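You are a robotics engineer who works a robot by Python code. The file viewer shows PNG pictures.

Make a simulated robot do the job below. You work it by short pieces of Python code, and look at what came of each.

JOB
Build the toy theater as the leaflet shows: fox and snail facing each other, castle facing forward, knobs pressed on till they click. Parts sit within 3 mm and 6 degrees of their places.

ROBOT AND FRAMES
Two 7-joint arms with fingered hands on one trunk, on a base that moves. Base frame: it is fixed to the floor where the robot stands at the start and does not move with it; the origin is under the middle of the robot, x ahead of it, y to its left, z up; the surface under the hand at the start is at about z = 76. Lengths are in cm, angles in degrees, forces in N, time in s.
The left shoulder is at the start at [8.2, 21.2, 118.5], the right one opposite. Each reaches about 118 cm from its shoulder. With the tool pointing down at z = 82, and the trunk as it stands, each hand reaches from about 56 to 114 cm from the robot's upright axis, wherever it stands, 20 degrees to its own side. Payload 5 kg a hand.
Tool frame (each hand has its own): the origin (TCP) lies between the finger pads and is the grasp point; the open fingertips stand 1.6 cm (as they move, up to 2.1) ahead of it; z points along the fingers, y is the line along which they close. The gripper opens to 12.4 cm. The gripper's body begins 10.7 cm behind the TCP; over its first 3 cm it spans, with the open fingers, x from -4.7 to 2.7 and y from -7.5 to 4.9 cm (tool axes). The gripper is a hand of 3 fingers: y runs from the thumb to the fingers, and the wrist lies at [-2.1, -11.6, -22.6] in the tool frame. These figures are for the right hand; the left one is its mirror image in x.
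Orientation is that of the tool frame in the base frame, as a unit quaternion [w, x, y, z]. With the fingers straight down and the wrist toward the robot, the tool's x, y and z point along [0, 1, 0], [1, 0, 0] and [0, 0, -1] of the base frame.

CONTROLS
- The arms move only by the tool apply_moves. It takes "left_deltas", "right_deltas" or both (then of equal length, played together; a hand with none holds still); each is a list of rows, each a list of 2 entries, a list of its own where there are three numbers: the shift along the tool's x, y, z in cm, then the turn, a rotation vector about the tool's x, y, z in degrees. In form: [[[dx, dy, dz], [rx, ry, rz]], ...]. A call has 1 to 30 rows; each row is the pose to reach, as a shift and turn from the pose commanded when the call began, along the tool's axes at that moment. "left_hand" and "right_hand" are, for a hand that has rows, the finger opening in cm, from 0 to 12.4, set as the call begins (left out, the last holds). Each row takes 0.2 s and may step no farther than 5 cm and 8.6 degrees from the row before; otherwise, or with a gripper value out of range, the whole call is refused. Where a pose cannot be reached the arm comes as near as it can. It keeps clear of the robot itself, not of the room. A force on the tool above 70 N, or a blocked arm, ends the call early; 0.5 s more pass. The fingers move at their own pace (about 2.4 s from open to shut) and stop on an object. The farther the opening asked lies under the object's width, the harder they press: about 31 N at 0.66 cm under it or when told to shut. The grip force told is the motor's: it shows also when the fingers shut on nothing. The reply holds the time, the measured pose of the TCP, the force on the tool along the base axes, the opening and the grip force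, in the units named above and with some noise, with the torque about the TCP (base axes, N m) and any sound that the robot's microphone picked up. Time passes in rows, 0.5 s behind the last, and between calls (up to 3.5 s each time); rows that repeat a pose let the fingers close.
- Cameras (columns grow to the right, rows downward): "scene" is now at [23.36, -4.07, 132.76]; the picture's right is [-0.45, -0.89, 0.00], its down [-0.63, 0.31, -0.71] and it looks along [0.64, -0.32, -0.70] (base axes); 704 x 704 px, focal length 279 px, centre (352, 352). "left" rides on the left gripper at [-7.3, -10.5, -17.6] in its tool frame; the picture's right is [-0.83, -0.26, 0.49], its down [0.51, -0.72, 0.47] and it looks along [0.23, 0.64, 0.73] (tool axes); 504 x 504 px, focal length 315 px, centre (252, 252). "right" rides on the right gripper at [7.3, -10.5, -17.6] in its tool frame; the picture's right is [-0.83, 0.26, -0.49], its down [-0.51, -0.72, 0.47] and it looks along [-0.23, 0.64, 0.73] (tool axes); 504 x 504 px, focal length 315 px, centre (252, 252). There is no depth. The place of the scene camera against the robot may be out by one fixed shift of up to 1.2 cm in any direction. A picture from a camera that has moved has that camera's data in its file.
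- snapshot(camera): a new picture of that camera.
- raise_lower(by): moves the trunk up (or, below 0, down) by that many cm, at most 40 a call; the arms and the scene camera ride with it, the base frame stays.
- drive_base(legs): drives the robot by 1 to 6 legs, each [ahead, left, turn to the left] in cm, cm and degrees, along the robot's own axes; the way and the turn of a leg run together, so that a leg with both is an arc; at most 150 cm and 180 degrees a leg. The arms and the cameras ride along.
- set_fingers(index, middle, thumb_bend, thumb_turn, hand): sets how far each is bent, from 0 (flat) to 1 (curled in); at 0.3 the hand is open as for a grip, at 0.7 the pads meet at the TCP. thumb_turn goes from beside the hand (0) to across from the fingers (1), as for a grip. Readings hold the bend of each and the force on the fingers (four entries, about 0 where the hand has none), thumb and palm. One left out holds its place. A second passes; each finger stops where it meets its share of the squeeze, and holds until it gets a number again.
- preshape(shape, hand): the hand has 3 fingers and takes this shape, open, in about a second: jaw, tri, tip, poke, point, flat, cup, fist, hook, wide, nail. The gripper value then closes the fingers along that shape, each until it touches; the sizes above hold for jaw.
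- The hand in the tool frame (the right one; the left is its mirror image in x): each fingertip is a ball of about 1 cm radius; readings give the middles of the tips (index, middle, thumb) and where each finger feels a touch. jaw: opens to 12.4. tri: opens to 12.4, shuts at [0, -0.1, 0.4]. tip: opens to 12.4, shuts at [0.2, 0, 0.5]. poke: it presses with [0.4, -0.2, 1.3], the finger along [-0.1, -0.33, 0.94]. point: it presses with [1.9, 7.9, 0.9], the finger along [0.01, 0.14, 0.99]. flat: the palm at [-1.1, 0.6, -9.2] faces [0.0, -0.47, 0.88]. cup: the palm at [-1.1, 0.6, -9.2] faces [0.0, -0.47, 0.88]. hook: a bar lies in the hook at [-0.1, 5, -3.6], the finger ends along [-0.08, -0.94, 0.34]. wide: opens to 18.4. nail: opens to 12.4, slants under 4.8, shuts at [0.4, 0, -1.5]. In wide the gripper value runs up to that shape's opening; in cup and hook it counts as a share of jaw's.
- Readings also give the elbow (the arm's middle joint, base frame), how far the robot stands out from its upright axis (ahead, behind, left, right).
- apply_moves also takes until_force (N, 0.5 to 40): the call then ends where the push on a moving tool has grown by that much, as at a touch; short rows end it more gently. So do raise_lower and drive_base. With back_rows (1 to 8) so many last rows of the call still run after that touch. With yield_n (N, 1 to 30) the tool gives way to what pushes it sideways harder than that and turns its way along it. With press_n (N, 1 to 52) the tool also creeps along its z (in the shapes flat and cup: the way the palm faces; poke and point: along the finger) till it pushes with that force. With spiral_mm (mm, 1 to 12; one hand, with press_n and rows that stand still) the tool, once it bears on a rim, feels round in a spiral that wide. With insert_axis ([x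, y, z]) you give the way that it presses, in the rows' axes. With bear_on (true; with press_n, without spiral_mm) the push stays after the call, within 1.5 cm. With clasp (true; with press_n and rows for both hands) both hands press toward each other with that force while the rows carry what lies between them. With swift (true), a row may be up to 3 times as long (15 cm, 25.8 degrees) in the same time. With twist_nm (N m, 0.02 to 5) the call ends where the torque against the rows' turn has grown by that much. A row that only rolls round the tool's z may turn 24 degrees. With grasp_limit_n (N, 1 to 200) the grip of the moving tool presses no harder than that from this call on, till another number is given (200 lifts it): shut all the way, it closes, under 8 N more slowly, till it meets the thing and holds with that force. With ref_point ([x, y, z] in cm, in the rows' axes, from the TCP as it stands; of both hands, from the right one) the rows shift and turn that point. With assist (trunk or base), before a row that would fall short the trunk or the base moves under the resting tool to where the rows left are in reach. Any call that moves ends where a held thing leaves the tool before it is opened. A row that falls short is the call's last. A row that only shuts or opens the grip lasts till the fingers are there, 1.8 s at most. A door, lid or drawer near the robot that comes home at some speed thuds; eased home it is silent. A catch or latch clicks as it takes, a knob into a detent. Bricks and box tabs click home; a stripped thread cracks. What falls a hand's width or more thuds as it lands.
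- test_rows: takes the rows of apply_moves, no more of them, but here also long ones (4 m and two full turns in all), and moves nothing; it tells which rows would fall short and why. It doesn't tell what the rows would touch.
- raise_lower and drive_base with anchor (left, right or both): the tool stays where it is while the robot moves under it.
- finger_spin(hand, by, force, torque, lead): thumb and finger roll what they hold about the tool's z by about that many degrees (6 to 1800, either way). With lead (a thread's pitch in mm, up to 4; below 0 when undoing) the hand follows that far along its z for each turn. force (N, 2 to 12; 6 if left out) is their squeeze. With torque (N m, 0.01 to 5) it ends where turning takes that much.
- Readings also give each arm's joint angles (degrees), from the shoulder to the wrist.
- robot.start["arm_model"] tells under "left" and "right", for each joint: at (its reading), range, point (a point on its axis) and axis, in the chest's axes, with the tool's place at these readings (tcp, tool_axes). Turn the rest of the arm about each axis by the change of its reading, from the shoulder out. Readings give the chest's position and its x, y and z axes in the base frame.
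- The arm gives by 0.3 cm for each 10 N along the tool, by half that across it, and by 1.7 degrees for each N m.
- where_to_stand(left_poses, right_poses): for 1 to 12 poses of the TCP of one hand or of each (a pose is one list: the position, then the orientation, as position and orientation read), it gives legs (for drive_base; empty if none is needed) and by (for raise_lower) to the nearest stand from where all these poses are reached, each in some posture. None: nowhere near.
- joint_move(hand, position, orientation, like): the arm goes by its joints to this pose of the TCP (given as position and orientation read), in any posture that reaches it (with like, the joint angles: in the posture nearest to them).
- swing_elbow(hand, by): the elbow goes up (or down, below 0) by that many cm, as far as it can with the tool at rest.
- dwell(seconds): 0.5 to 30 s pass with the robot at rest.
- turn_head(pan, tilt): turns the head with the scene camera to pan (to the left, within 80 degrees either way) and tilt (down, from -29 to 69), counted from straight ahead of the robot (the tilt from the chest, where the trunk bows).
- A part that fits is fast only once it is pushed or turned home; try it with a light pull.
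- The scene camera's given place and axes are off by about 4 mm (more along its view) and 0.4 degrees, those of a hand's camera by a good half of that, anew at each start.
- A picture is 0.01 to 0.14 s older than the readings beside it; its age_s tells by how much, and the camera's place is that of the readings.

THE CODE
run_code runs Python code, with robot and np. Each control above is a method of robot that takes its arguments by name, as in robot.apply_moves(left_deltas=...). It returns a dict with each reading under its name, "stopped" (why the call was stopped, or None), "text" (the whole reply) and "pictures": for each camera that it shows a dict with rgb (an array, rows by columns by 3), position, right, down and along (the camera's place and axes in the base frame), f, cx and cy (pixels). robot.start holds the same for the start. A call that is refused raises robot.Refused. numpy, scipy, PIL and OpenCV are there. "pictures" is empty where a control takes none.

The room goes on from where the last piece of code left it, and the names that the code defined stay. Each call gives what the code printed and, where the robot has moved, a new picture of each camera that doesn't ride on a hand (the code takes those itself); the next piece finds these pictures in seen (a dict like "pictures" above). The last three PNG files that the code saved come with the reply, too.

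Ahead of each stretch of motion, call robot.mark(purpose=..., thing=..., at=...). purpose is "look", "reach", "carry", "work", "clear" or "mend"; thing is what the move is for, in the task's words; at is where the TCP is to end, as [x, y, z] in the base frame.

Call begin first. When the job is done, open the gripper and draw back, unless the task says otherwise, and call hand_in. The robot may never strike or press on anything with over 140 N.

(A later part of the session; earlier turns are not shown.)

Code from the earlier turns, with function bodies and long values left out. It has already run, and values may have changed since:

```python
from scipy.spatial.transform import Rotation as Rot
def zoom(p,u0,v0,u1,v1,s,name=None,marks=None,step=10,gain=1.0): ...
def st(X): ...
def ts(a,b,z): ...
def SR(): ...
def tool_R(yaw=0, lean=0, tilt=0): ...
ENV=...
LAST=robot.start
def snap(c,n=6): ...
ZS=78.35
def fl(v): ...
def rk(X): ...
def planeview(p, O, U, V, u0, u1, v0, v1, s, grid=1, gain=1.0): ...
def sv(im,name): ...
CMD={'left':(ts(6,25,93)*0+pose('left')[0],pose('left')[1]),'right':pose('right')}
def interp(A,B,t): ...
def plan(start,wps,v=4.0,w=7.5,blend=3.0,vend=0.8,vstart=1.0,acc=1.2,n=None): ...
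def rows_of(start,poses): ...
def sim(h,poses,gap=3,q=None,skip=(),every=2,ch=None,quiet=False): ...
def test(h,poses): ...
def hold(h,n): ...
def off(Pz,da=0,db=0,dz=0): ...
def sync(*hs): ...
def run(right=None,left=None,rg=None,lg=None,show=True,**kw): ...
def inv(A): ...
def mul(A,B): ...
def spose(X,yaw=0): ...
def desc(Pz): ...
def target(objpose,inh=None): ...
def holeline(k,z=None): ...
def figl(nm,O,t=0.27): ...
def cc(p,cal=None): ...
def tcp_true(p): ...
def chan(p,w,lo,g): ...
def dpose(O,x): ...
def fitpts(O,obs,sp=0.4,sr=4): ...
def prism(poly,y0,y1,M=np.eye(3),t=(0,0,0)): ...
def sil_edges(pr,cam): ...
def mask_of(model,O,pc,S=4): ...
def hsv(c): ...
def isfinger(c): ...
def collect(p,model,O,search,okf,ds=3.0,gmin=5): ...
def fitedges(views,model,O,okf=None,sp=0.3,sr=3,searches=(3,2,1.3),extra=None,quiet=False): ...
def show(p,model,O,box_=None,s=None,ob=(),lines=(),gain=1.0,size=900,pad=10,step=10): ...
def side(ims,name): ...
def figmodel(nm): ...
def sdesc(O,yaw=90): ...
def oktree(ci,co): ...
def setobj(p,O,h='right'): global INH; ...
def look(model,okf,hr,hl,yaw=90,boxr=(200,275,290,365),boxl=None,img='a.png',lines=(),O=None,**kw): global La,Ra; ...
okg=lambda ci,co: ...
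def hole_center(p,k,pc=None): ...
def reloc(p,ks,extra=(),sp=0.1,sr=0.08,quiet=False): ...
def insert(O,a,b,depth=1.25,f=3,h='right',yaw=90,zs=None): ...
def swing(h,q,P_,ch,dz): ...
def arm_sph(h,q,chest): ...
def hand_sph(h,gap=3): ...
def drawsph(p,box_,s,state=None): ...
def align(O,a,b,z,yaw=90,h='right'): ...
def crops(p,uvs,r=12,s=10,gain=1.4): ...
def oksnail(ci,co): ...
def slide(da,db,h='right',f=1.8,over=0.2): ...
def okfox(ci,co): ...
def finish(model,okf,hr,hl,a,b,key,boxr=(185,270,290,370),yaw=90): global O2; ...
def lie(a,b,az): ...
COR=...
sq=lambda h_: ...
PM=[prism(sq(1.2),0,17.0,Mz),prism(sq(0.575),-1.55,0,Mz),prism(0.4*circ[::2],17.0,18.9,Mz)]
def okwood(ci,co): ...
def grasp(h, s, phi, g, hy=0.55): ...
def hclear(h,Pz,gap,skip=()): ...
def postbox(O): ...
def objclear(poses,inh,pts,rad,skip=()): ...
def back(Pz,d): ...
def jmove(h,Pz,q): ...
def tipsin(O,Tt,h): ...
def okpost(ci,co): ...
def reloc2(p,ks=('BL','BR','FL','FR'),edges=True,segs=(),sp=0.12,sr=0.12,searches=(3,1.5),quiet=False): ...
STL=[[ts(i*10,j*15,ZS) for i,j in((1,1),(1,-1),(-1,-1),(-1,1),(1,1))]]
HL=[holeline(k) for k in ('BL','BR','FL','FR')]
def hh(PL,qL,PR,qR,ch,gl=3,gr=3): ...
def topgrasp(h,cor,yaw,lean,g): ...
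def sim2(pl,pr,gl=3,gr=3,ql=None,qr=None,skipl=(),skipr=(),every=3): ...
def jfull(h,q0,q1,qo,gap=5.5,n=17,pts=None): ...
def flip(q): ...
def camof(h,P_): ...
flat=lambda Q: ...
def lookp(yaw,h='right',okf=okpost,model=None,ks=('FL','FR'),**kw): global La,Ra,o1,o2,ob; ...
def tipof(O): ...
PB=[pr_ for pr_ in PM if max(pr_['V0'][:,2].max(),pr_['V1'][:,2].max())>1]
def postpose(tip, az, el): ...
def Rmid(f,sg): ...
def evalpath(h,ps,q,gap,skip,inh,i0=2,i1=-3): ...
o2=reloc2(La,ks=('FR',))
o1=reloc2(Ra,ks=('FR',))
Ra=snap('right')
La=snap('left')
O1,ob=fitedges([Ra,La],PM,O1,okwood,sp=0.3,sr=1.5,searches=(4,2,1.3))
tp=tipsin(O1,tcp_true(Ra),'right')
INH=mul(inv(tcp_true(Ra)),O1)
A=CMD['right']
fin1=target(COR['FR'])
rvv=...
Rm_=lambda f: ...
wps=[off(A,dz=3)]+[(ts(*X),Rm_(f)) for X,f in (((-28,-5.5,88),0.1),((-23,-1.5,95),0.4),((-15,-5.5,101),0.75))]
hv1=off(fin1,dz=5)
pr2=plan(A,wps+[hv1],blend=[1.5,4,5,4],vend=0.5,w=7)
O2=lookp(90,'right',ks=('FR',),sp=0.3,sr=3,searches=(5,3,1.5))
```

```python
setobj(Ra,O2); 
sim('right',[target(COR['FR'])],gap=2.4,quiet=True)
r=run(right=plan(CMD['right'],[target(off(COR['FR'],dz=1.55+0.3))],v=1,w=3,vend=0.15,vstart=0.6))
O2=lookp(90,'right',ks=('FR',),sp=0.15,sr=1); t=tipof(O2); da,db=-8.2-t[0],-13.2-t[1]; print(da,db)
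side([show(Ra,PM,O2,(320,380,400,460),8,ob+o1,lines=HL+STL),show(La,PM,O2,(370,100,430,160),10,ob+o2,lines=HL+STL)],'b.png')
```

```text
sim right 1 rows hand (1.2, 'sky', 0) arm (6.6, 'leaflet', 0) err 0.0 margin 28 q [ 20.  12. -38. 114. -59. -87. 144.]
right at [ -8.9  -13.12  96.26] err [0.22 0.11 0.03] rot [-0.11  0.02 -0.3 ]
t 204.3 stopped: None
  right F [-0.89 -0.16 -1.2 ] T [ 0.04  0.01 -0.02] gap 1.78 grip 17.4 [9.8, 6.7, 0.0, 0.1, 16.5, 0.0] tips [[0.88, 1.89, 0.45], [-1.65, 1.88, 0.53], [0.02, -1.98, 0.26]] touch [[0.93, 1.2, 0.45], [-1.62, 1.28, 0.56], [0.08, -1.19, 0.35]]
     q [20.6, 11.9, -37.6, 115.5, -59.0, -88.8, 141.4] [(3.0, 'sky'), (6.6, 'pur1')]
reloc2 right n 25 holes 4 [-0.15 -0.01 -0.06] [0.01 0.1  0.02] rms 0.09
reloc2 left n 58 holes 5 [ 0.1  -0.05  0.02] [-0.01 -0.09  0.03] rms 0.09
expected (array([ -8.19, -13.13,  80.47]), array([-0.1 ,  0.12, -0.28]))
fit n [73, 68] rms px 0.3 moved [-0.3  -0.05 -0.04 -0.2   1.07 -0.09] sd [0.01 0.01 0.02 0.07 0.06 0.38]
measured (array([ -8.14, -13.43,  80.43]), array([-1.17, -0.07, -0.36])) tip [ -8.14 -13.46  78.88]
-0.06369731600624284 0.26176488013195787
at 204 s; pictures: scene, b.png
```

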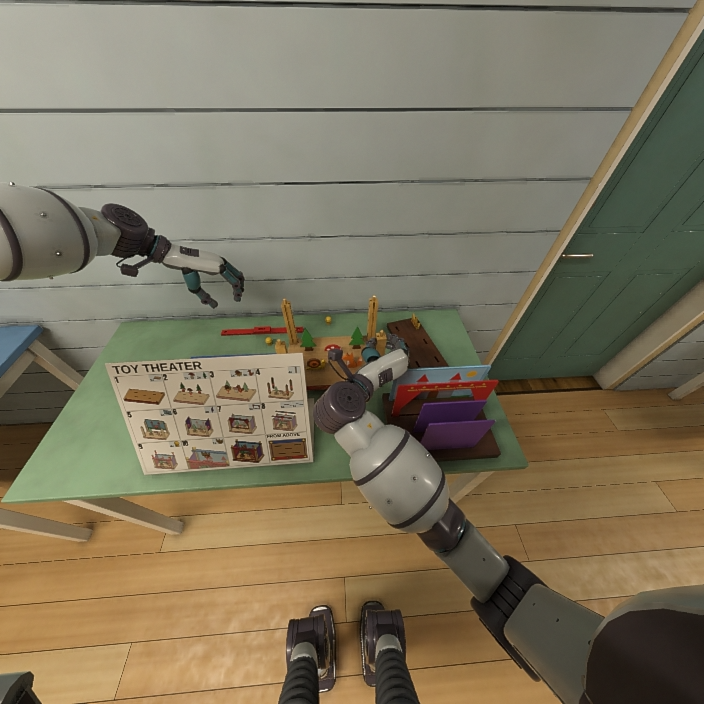

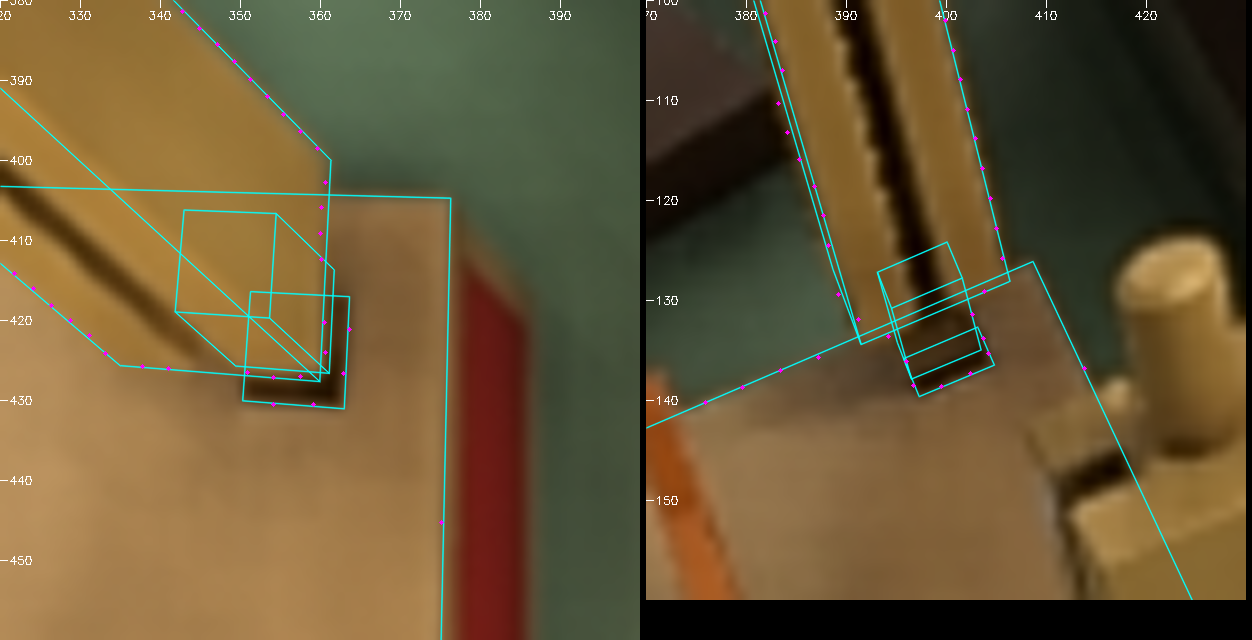

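```python
setobj(Ra,O2)
r=run(right=plan(CMD['right'],[target(off(COR['FR'],dz=1.55+0.2))],v=1,w=3,vend=0.15,vstart=0.4,n=2))
O2=lookp(90,'right',ks=('FR',),sp=0.15,sr=1); t=tipof(O2); da,db=-8.2-t[0],-13.2-t[1]; print(da,db)
if max(abs(da),abs(db))<0.13:
    setobj(Ra,O2); A=CMD['right']; H_=t[2]-ZS
    r=run(right=[off(A,da*0.7,db*0.7,-z) for z in [0.08,H_*0.8,H_+0.1,H_+0.25,H_+0.5,H_+0.9,H_+1.3,H_+1.65,H_+1.9]],until_force=3.5)
    O2=lookp(90,'right',ks=(),sp=0.3,sr=2,model=PB)
side([show(Ra,PB,O2,(320,380,400,460),8,ob+o1,lines=HL+STL),show(La,PB,O2,(370,100,430,160),10,ob+o2,lines=HL+STL)],'b.png')
```

```text
right at [ -9.02 -13.21  96.2 ] err [0.09 0.01 0.02] rot [ 0.16 -0.33  0.13]
t 205.0 stopped: None
  right F [-0.56  0.15  0.  ] T [-0.05 -0.   -0.02] gap 1.78 grip 17.1 [10.0, 6.4, 0.1, 0.1, 16.3, 0.0] tips [[0.88, 1.89, 0.45], [-1.65, 1.88, 0.53], [0.02, -1.98, 0.26]] touch [[0.85, 1.16, 0.48], [-1.51, 1.13, 0.5], [-0.04, -1.18, 0.41]]
     q [20.2, 12.0, -37.2, 116.2, -57.9, -88.2, 141.8] [(2.8, 'sky'), (6.7, 'pur1')]
reloc2 right n 21 holes 1 [-0.11 -0.03 -0.06] [-0.02  0.09  0.  ] rms 0.1
reloc2 left n 58 holes 4 [ 0.1  -0.04  0.02] [-0.02 -0.08  0.03] rms 0.09
expected (array([ -8.17, -13.19,  80.38]), array([ 0.14, -0.24,  0.13]))
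fit n [76, 68] rms px 0.35 moved [ 0.05  0.02  0.01  0.07 -0.16 -0.05] sd [0.01 0.01 0.02 0.07 0.07 0.41]
measured (array([ -8.19, -13.14,  80.39]), array([ 0.3 , -0.17,  0.08])) tip [ -8.19 -13.13  78.84]
-0.012773276835478242 -0.06659973091732141
right at [ -9.15 -13.36  94.58] err [ 0.   -0.06  0.51] rot [-0.23 -0.03 -0.05]
t 207.6 stopped: stopped in row 9 (right hand): the force on the tool changed by as much as was asked; the commanded pose now lies on the row's line, as far along as the tool got
  * stopped in row 9 (right hand) the force on the tool changed by as much as was asked; the commanded pose now lies on the row's line, as far along as the tool got
  right F [0.92 0.06 0.4 ] T [-0.    0.01  0.01] gap 1.8 grip 16.8 [10.2, 6.3, 0.0, 0.1, 16.2, 0.1] tips [[0.88, 1.89, 0.45], [-1.65, 1.88, 0.53], [0.02, -1.98, 0.26]] touch [[0.89, 1.23, 0.5], [-1.54, 1.1, 0.52], [-0.03, -1.14, 0.41]]
     q [19.5, 12.4, -37.5, 114.6, -58.3, -87.3, 144.0] [(1.2, 'sky'), (6.5, 'pur1')]
reloc2 right n 19 holes 0 [-0.08  0.09 -0.08] [0.06 0.06 0.02] rms 0.04
reloc2 left n 52 holes 0 [ 0.1  -0.06  0.02] [-0.   -0.09  0.03] rms 0.08
expected (array([ -8.3 , -13.19,  78.74]), array([ 0.13, -0.14,  0.05]))
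fit n [74, 66] rms px 0.35 moved [ 0.02 -0.06  0.01 -0.1  -0.11 -0.32] sd [0.02 0.02 0.02 0.08 0.07 0.45]
measured (array([ -8.24, -13.17,  78.75]), array([ 0.24, -0.24, -0.27])) tip [ -8.23 -13.16  77.2 ]
at 208 s; pictures: scene, b.png
```

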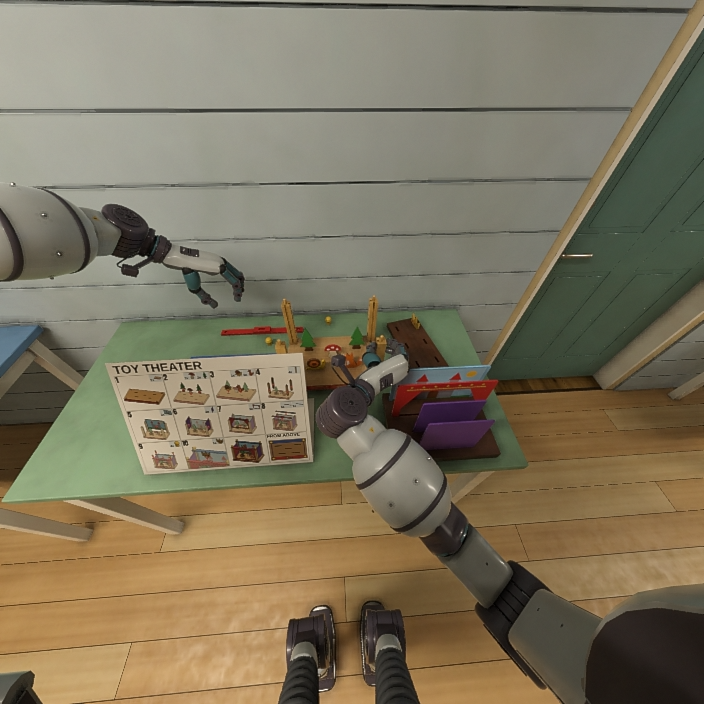

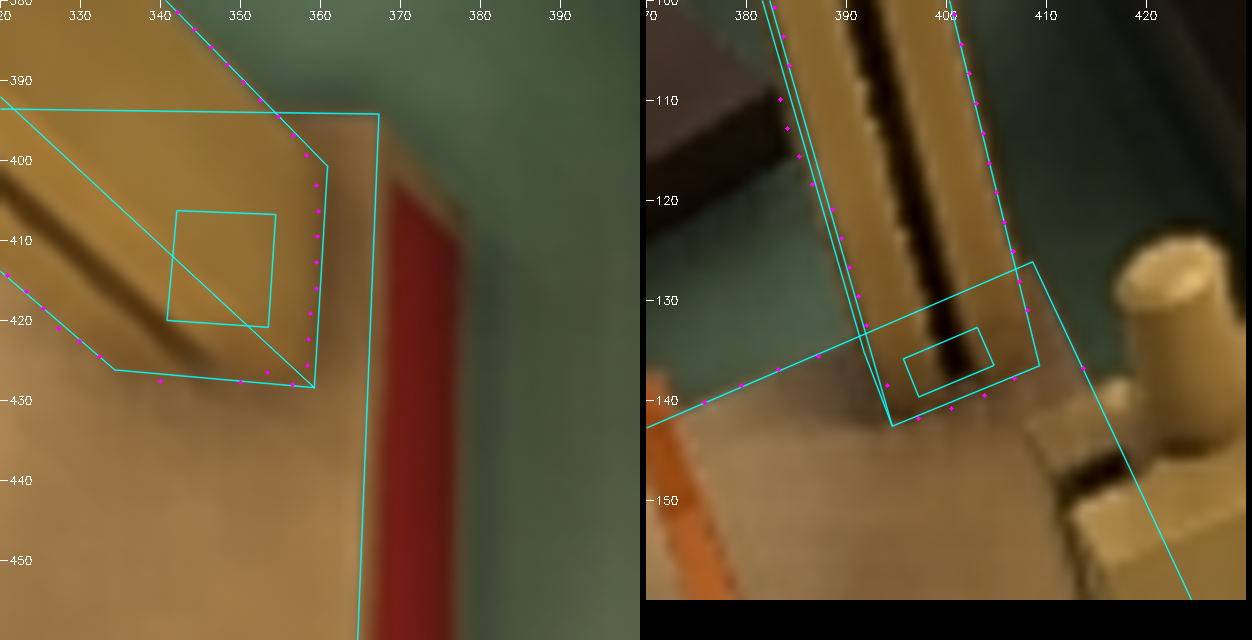

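```python
ENV['pFR']=postbox(COR['FR']); sync('right','left'); A=CMD['right']
def platetool(X,yaw,depth=1.6):
    # X: middle of the plate's top edge (stage); tool pose for a pinch from above
    Rm=tool_R(yaw); return (ts(X[0],X[1],X[2]-depth)-Rm@np.array([-0.2,-0.1,0.45]),Rm)
gs=platetool((-16.26,-28.4,92.8),0)
pr=hold('right',3)+plan(A,[off(A,da=-1.5,dz=6.5),(ts(-13,-21,103),interp(A,gs,0.55)[1]),off(gs,dz=7),off(gs,dz=3.5)],blend=[2.5,5,2],vstart=0.5,vend=0.4)
q=sim('right',pr,gap=3,every=2); test('right',pr)
fs=platetool((8.2,0,ZS+16.2),0)
q=sim('right',plan(off(gs,dz=3.5),[gs],v=2),q=q,quiet=True,skip=('sky',))
q2=sim('right',plan(gs,[off(gs,dz=21),off(fs,dz=20),fs],blend=4),q=q,every=3,gap=0.5,skip=('sky',))
```

```text
0 [ -9.15 -13.36  94.58] [ 20.  13. -38. 115. -58. -87. 144.] 0.0 [(0.1, 'pFR'), (6.5, 'pur1')]
    2 [ -9.15 -13.36  94.58] [ 20.  13. -38. 115. -58. -87. 144.] 0.0 [(0.1, 'pFR'), (6.5, 'pur1')]
    4 [ -9.91 -13.36  97.87] [ 20.  12. -37. 119. -58. -89. 140.] 0.0 [(0.1, 'pFR'), (7.2, 'pur1')]
    6 [-11.05 -14.65 101.4 ] [ 21.  17. -36. 126. -50. -90. 127.] 0.0 [(2.8, 'pFR'), (7.4, 'pur1')]
    8 [-11.64 -16.58 101.89] [ 21.  24. -34. 132. -37. -88. 115.] 0.0 [(3.6, 'pFR'), (8.1, 'pur1')]
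    10 [-12.23 -18.51 102.37] [ 23.  32. -31. 135. -23. -87. 104.] 0.0 [(4.9, 'pFR'), (10.0, 'pur1')]
    12 [-12.84 -20.45 102.78] [ 26.  40. -29. 137.  -7. -86.  93.] 0.0 [(6.8, 'pFR'), (12.1, 'pur1')]
    14 [-13.69 -22.57 102.05] [ 29.  48. -28. 137.   8. -83.  83.] 0.0 [(7.2, 'sky'), (14.4, 'pur1')]
    16 [-14.66 -24.79 100.71] [ 32.  55. -28. 135.  21. -80.  72.] 0.0 [(6.0, 'sky'), (16.6, 'pur1')]
    18 [-15.59 -26.9   99.43] [ 36.  59. -31. 132.  31. -79.  59.] 0.0 [(5.1, 'sky'), (18.3, 'pur1')]
    20 [-16.15 -28.19  97.38] [ 37.  60. -33. 129.  36. -78.  51.] 0.0 [(3.6, 'red'), (18.0, 'pur1')]
    22 [-16.16 -28.2   95.15] [ 36.  60. -34. 128.  34. -76.  51.] 0.01 [(1.8, 'sky'), (16.5, 'pur1')]
sim right 23 rows hand (0.1, 'pFR', 0) arm (6.5, 'pur1', 0) err 0.01 margin 7 q [ 36.  60. -34. 128.  34. -76.  51.]
test: every row is in reach
sim right 3 rows hand (0.6, 'red', 2) arm (14.0, 'pur1', 2) err 0.0 margin 16 q [ 33.  59. -35. 126.  30. -73.  51.]
    0 [-16.16 -28.2   93.21] [ 34.  59. -35. 127.  32. -74.  51.] 0.0 [(2.1, 'red'), (15.1, 'pur1')]
    3 [-16.16 -28.2  103.6 ] [ 43.  61. -31. 132.  42. -84.  50.] 0.0 [(9.9, 'red'), (22.5, 'pur1')]
    6 [-13.43 -25.03 112.77] [ 57.  54. -32. 130.  47. -97.  49.] 0.0 [(17.0, 'pFR'), (25.9, 'pur1')]
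    9 [ -5.75 -16.12 113.11] [  66.   39.  -41.  119.   40. -101.   49.] 0.0 [(14.3, 'pFR'), (17.9, 'pur1')]
    12 [  1.93  -7.2  113.45] [ 73.  27. -46. 105.  35. -99.  49.] 0.0 [(15.3, 'pBR'), (14.4, 'pur1')]
    15 [  8.29   0.18 110.16] [ 76.  18. -51.  91.  30. -93.  48.] 0.0 [(12.3, 'wall'), (14.3, 'pur2')]
    18 [ 8.3  0.2 99.2] [ 69.  19. -54.  88.  25. -85.  49.] 0.0 [(9.7, 'pBR'), (9.4, 'pur1')]
    21 [ 8.3   0.2  93.73] [ 66.  18. -55.  86.  23. -80.  50.] 0.0 [(6.0, 'tl'), (7.4, 'pur1')]
sim right 22 rows hand (2.1, 'red', 0) arm (7.4, 'pur1', 21) err 0.0 margin 11 q [ 66.  18. -55.  86.  23. -80.  50.]
at 208 s; pictures: scene
```

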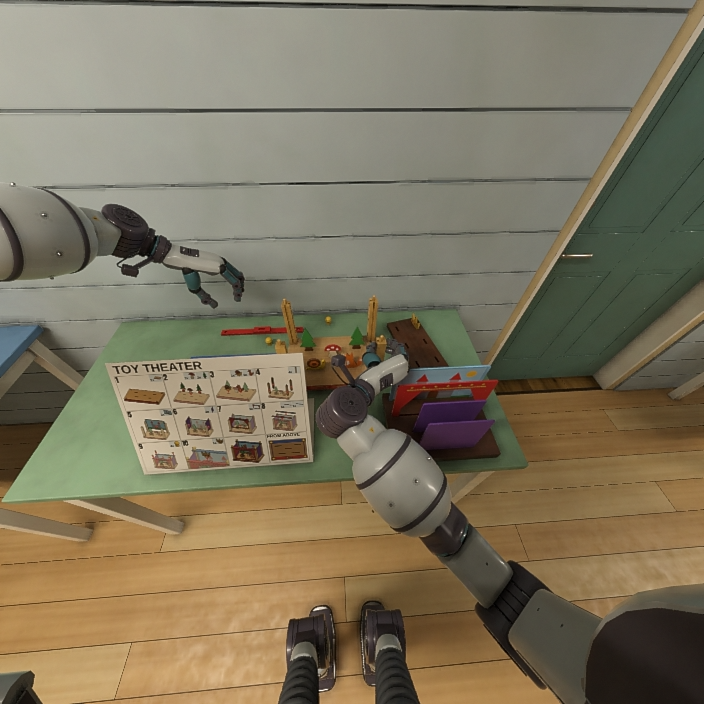

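```python
robot.mark(purpose='reach',thing='castle backdrop',at=fl(gs[0]))
r=run(right=pr,rg=4.2)
Ra=snap('right');La=snap('left');o1=reloc2(Ra,ks=());o2=reloc2(La,ks=())
def panel(w,h,t=0.45): return [prism([[-w/2,0],[w/2,0],[w/2,-h],[-w/2,-h]],-t/2,t/2)]
SKY=panel(24.95,14.4); OS=spose((-16.26,-28.4,92.8),-90)
side([show(Ra,SKY,OS,(0,0,504,504),2,o1,lines=STL,step=50)],'a.png')
side([show(La,PB,COR['FR'],(200,0,504,304),3,o2,lines=STL,step=50)],'b.png')
```

```text
right at [-16.19 -28.34  95.1 ] err [-0.03 -0.14 -0.05] rot [0.5  0.07 0.15]
t 213.7 stopped: None
  right F [-0.01 -0.32  0.  ] T [ 0.01 -0.02  0.01] gap 4.19 grip 0.0 [0.1, 0.0, 0.0, 0.1, 0.0, 0.1] tips [[0.91, 3.14, 0.49], [-1.55, 3.08, 0.44], [-0.03, -3.19, 0.31]] touch None
     q [35.2, 60.1, -33.8, 128.2, 34.0, -75.3, 51.3] [(1.4, 'red'), (16.6, 'pur1')]
reloc2 right n 36 holes 0 [0.08 0.05 0.02] [ 0.01 -0.04  0.02] rms 0.07
reloc2 left n 53 holes 0 [ 0.1  -0.05  0.02] [-0.01 -0.08  0.03] rms 0.08
at 214 s; pictures: scene, a.png, b.png
```

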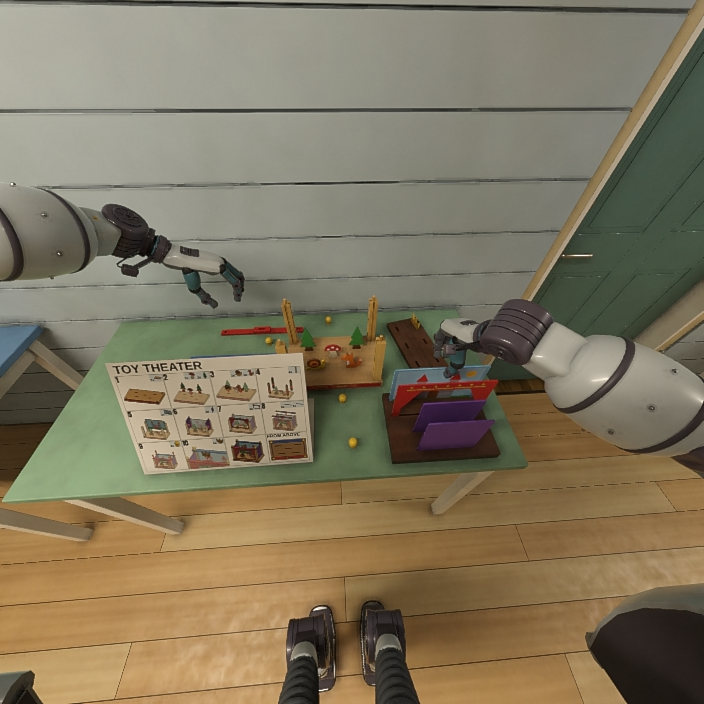

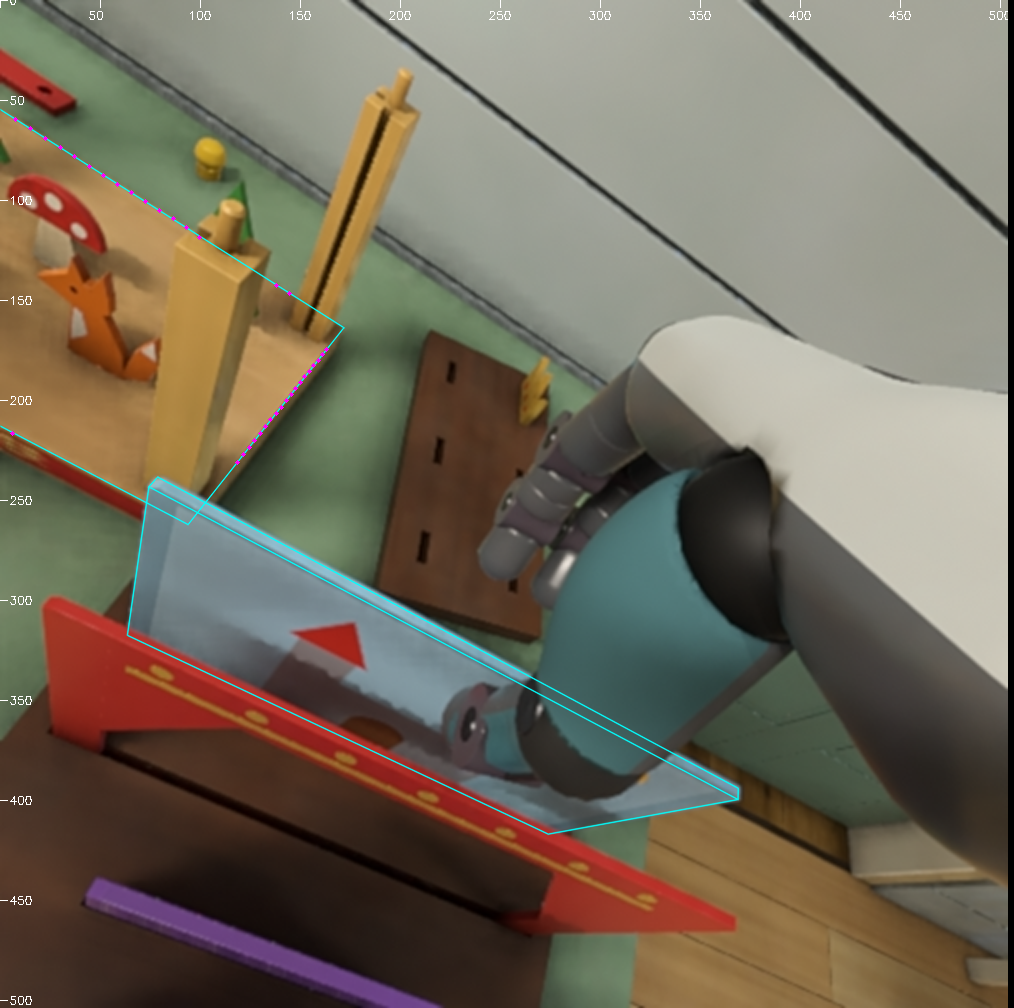

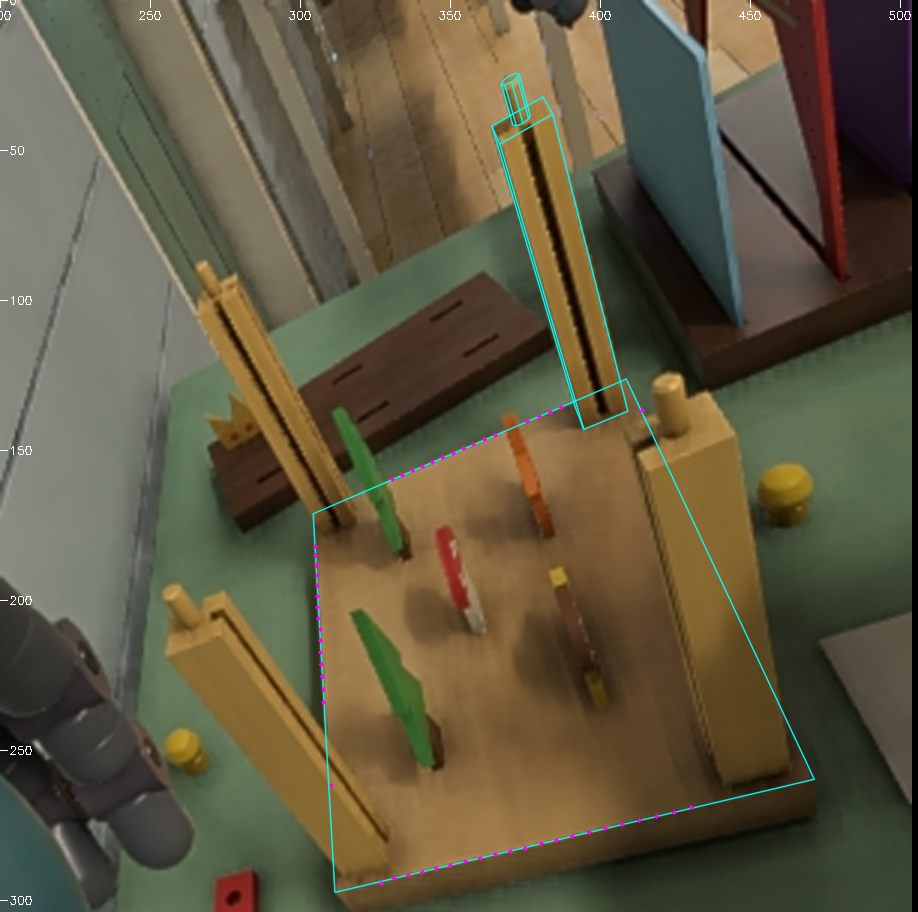

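```python
Rk,Lk=Ra,La
sv(planeview(Ra,(0,0,92.8),(0,-1,0),(1,0,0),14,43,-28,-14,48,grid=1,gain=1.2),'a.png')
side(crops(Ra,[(79,243),(365,395),(27,303),(362,460),(48,446)],r=13,s=11,gain=1.2),'b.png')
side([zoom(La,400,0,504,120,8,gain=1.4)],'c.png')
```

```text
at 214 s; pictures: a.png, b.png, c.png
```

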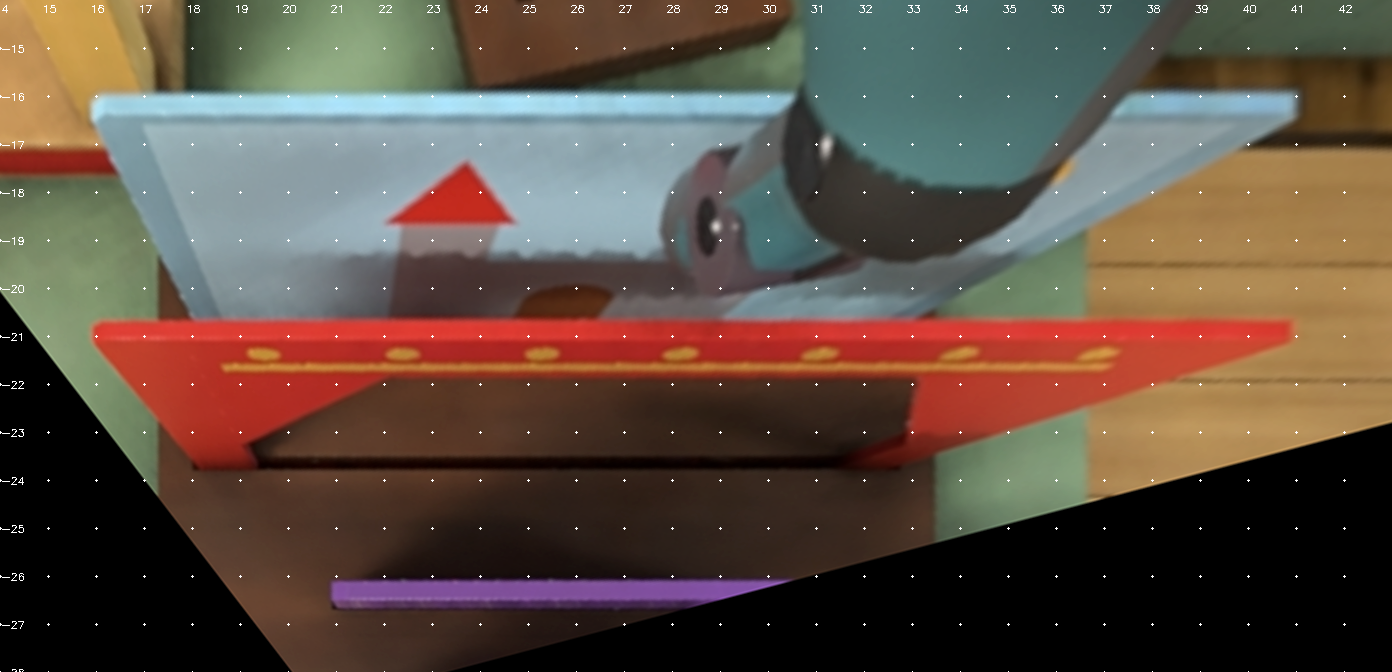

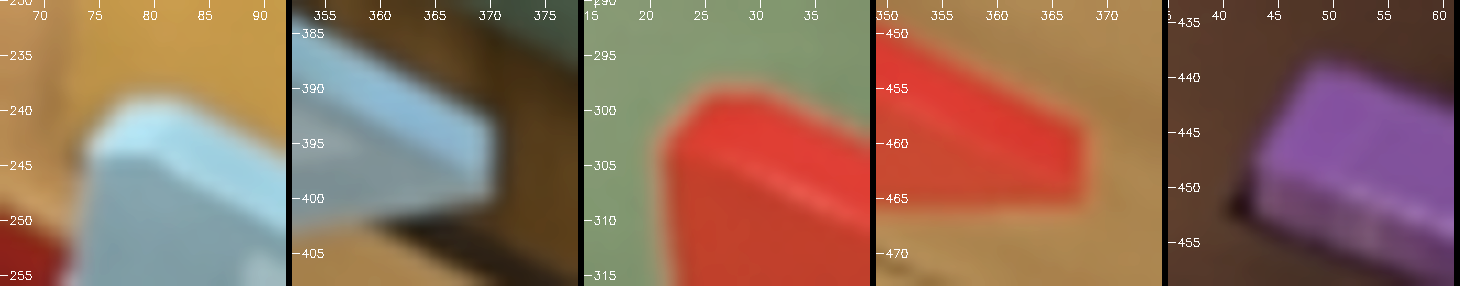

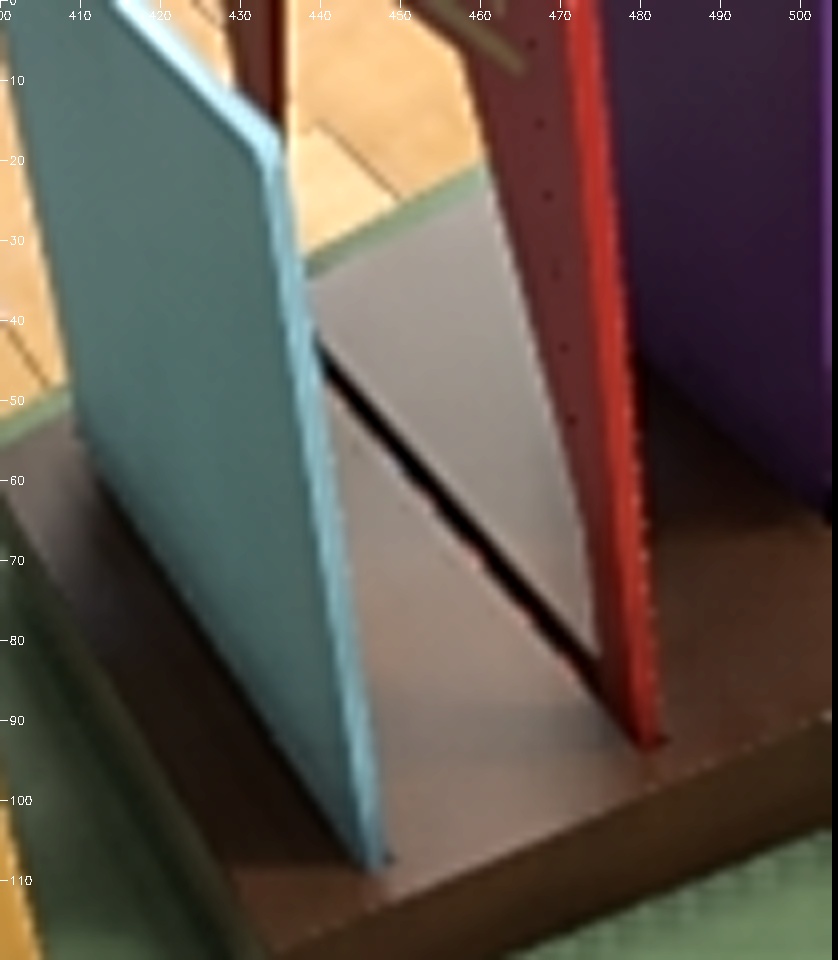

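```python
gs=off(platetool((-16.16,-28.45,92.8),0),db=-0.15); CMD['right']=tcp_true(Ra)
r=run(right=plan(CMD['right'],[off(gs,dz=2.6),gs],v=0.7,blend=0.4,vend=0.2,vstart=0.3),rg=2.0,until_force=3)
if not r['stopped']:
    r=run(right=hold('right',4),rg=0,grasp_limit_n=11)
Ra=snap('right');La=snap('left');o1=reloc2(Ra,ks=());o2=reloc2(La,ks=())
print(desc(tcp_true(Ra)))
sv(planeview(Ra,(0,0,92.8),(0,-1,0),(1,0,0),14,43,-25,-13,48,grid=1,gain=1.2),'a.png')
```

```text
right at [-16.18 -28.31  91.7 ] err [-0.12  0.09  0.05] rot [-0.04  0.13  0.12]
t 215.6 stopped: None
  right F [-0.06  0.19  0.  ] T [0.01 0.01 0.01] gap 2.12 grip 0.0 [0.1, 0.0, 0.1, 0.0, 0.0, 0.1] tips [[0.75, 2.01, 0.52], [-1.55, 1.97, 0.48], [0.02, -2.12, 0.3]] touch None
     q [32.9, 59.0, -35.1, 126.3, 30.5, -72.8, 51.3] [(0.7, 'sky'), (14.0, 'pur1')]
right at [-16.17 -28.31  91.66] err [ 0.   -0.01 -0.05] rot [-0.01 -0.01  0.05]
t 217.4 stopped: None
  right F [ 0.01 -0.1   0.21] T [-0.01  0.01  0.  ] gap 0.09 grip 10.6 [5.4, 4.2, 0.0, 0.0, 9.5, 0.0] tips [[0.88, 0.81, 0.52], [-1.61, 0.8, 0.52], [0.06, -1.07, 0.31]] touch [[0.95, 0.15, 0.56], [-1.6, 0.07, 0.38], [-0.11, -0.33, 0.29]]
     q [32.9, 59.0, -35.2, 126.3, 30.4, -72.7, 51.2] [(-0.3, 'sky'), (14.0, 'pur1')]
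reloc2 right n 32 holes 0 [ 0.02 -0.01  0.02] [-0.01 -0.03  0.02] rms 0.04
reloc2 left n 53 holes 0 [ 0.1  -0.05  0.02] [-0.01 -0.08  0.04] rms 0.08
(array([-16.14, -28.33,  91.69]), array([-127.06, -127.48,    0.17]))
at 217 s; pictures: scene, a.png
```

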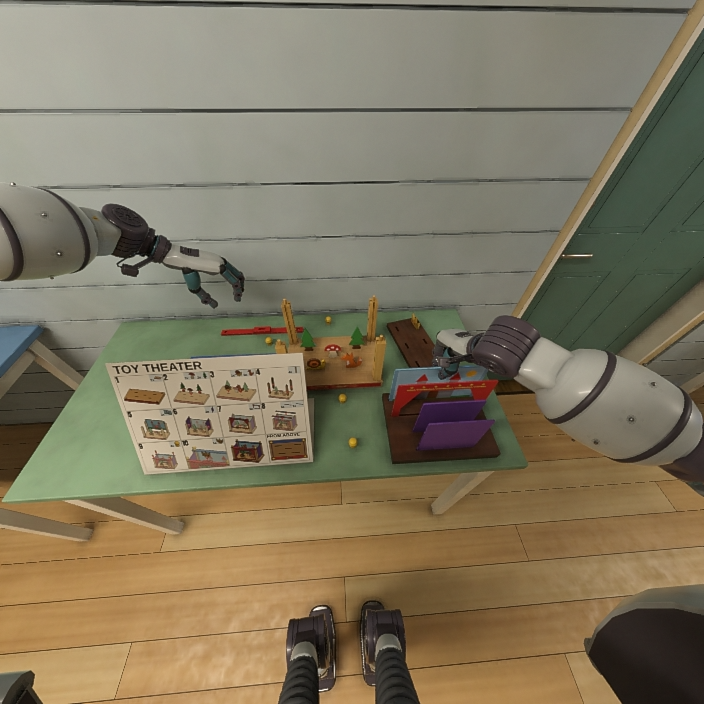

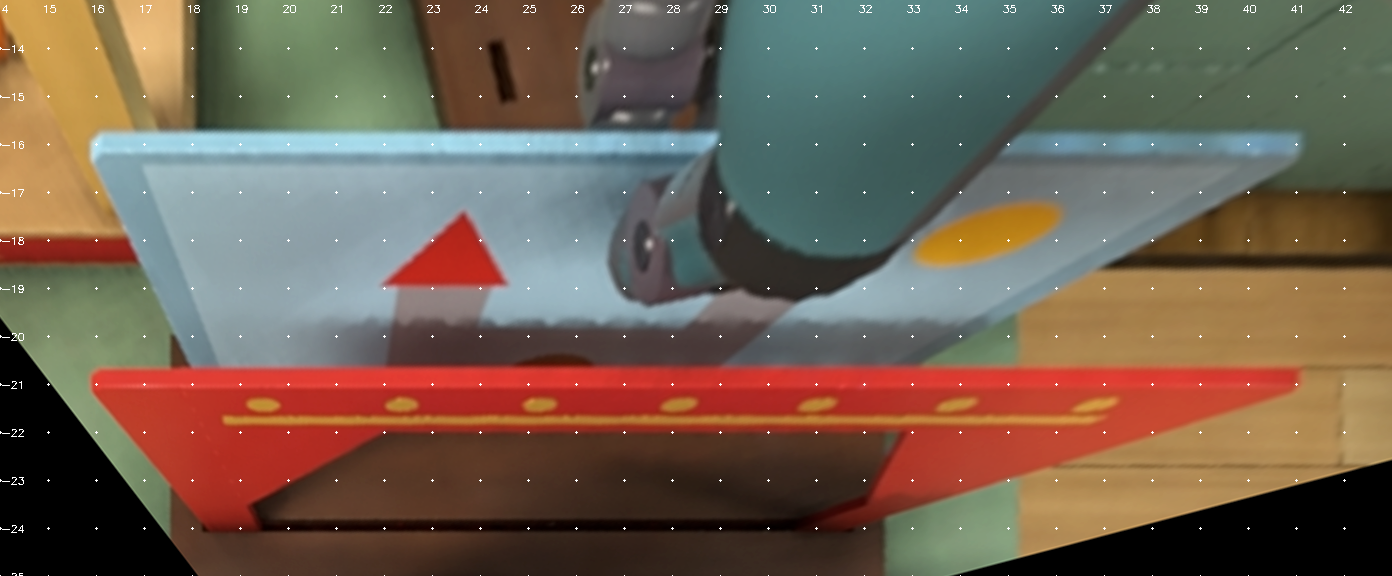

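```python
INH=mul(inv(tcp_true(Ra)),spose((-16.2,-28.4,93.05),-90)); sync('right'); A=CMD['right']
hv=target(spose((8.2,0,93.05+22.8),-90))
pr=plan(A,[off(A,dz=23.2),off(hv,dz=0.2),hv][0:1]+[hv],v=3.2,blend=2.0,vstart=0.5,vend=0.4,acc=0.7)
sim('right',pr,gap=0.5,quiet=True,skip=('sky',)); print([st(P_[0]).round(1).tolist() for P_ in pr[6:12]])
robot.mark(purpose='carry',thing='castle backdrop',at=fl(off(hv,dz=-20)[0]))
r=run(right=pr)
Ra=snap('right');La=snap('left');o1=reloc2(Ra,ks=());o2=reloc2(La,ks=())
O=mul(tcp_true(Ra),INH); SKY=panel(24.9,16.3)
side([show(Ra,SKY,O,(0,0,504,504),2,o1,lines=STL,step=50)],'a.png')
side([show(La,SKY,O,(100,0,404,304),3,o2,lines=STL,step=50)],'b.png')
```

```text
sim right 24 rows hand (1.8, 'red', 0) arm (14.6, 'pur1', 0) err 0.0 margin 11 q [ 79.  18. -50.  91.  32. -96.  47.]
[[-16.2, -28.3, 108.2], [-16.2, -28.3, 111.3], [-15.9, -28.0, 114.3], [-14.0, -25.8, 114.8], [-12.0, -23.4, 114.8], [-9.9, -21.1, 114.8]]
right at [  8.47   0.04 114.16] err [ 0.21 -0.04 -0.32] rot [ 0.02  0.   -0.1 ]
t 222.7 stopped: None
  right F [ 0.14  0.25 -0.3 ] T [ 0.02 -0.01 -0.02] gap 0.17 grip 10.5 [5.8, 3.8, 0.0, 0.0, 9.6, 0.1] tips [[0.87, 0.72, 0.44], [-1.45, 0.84, 0.34], [0.06, -1.07, 0.31]] touch [[0.87, 0.05, 0.41], [-1.52, -0.06, 0.35], [-0.01, -0.29, 0.24]]
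     q [79.1, 17.7, -50.4, 90.6, 32.2, -95.6, 47.7] [(12.3, 'wall'), (16.6, 'pur2')]
reloc2 right n 20 holes 0 [ 0.   -0.   -0.05] [ 0.01  0.   -0.  ] rms 0.03
reloc2 left n 53 holes 0 [ 0.11 -0.04  0.02] [-0.01 -0.09  0.04] rms 0.08
at 223 s; pictures: scene, a.png, b.png
```

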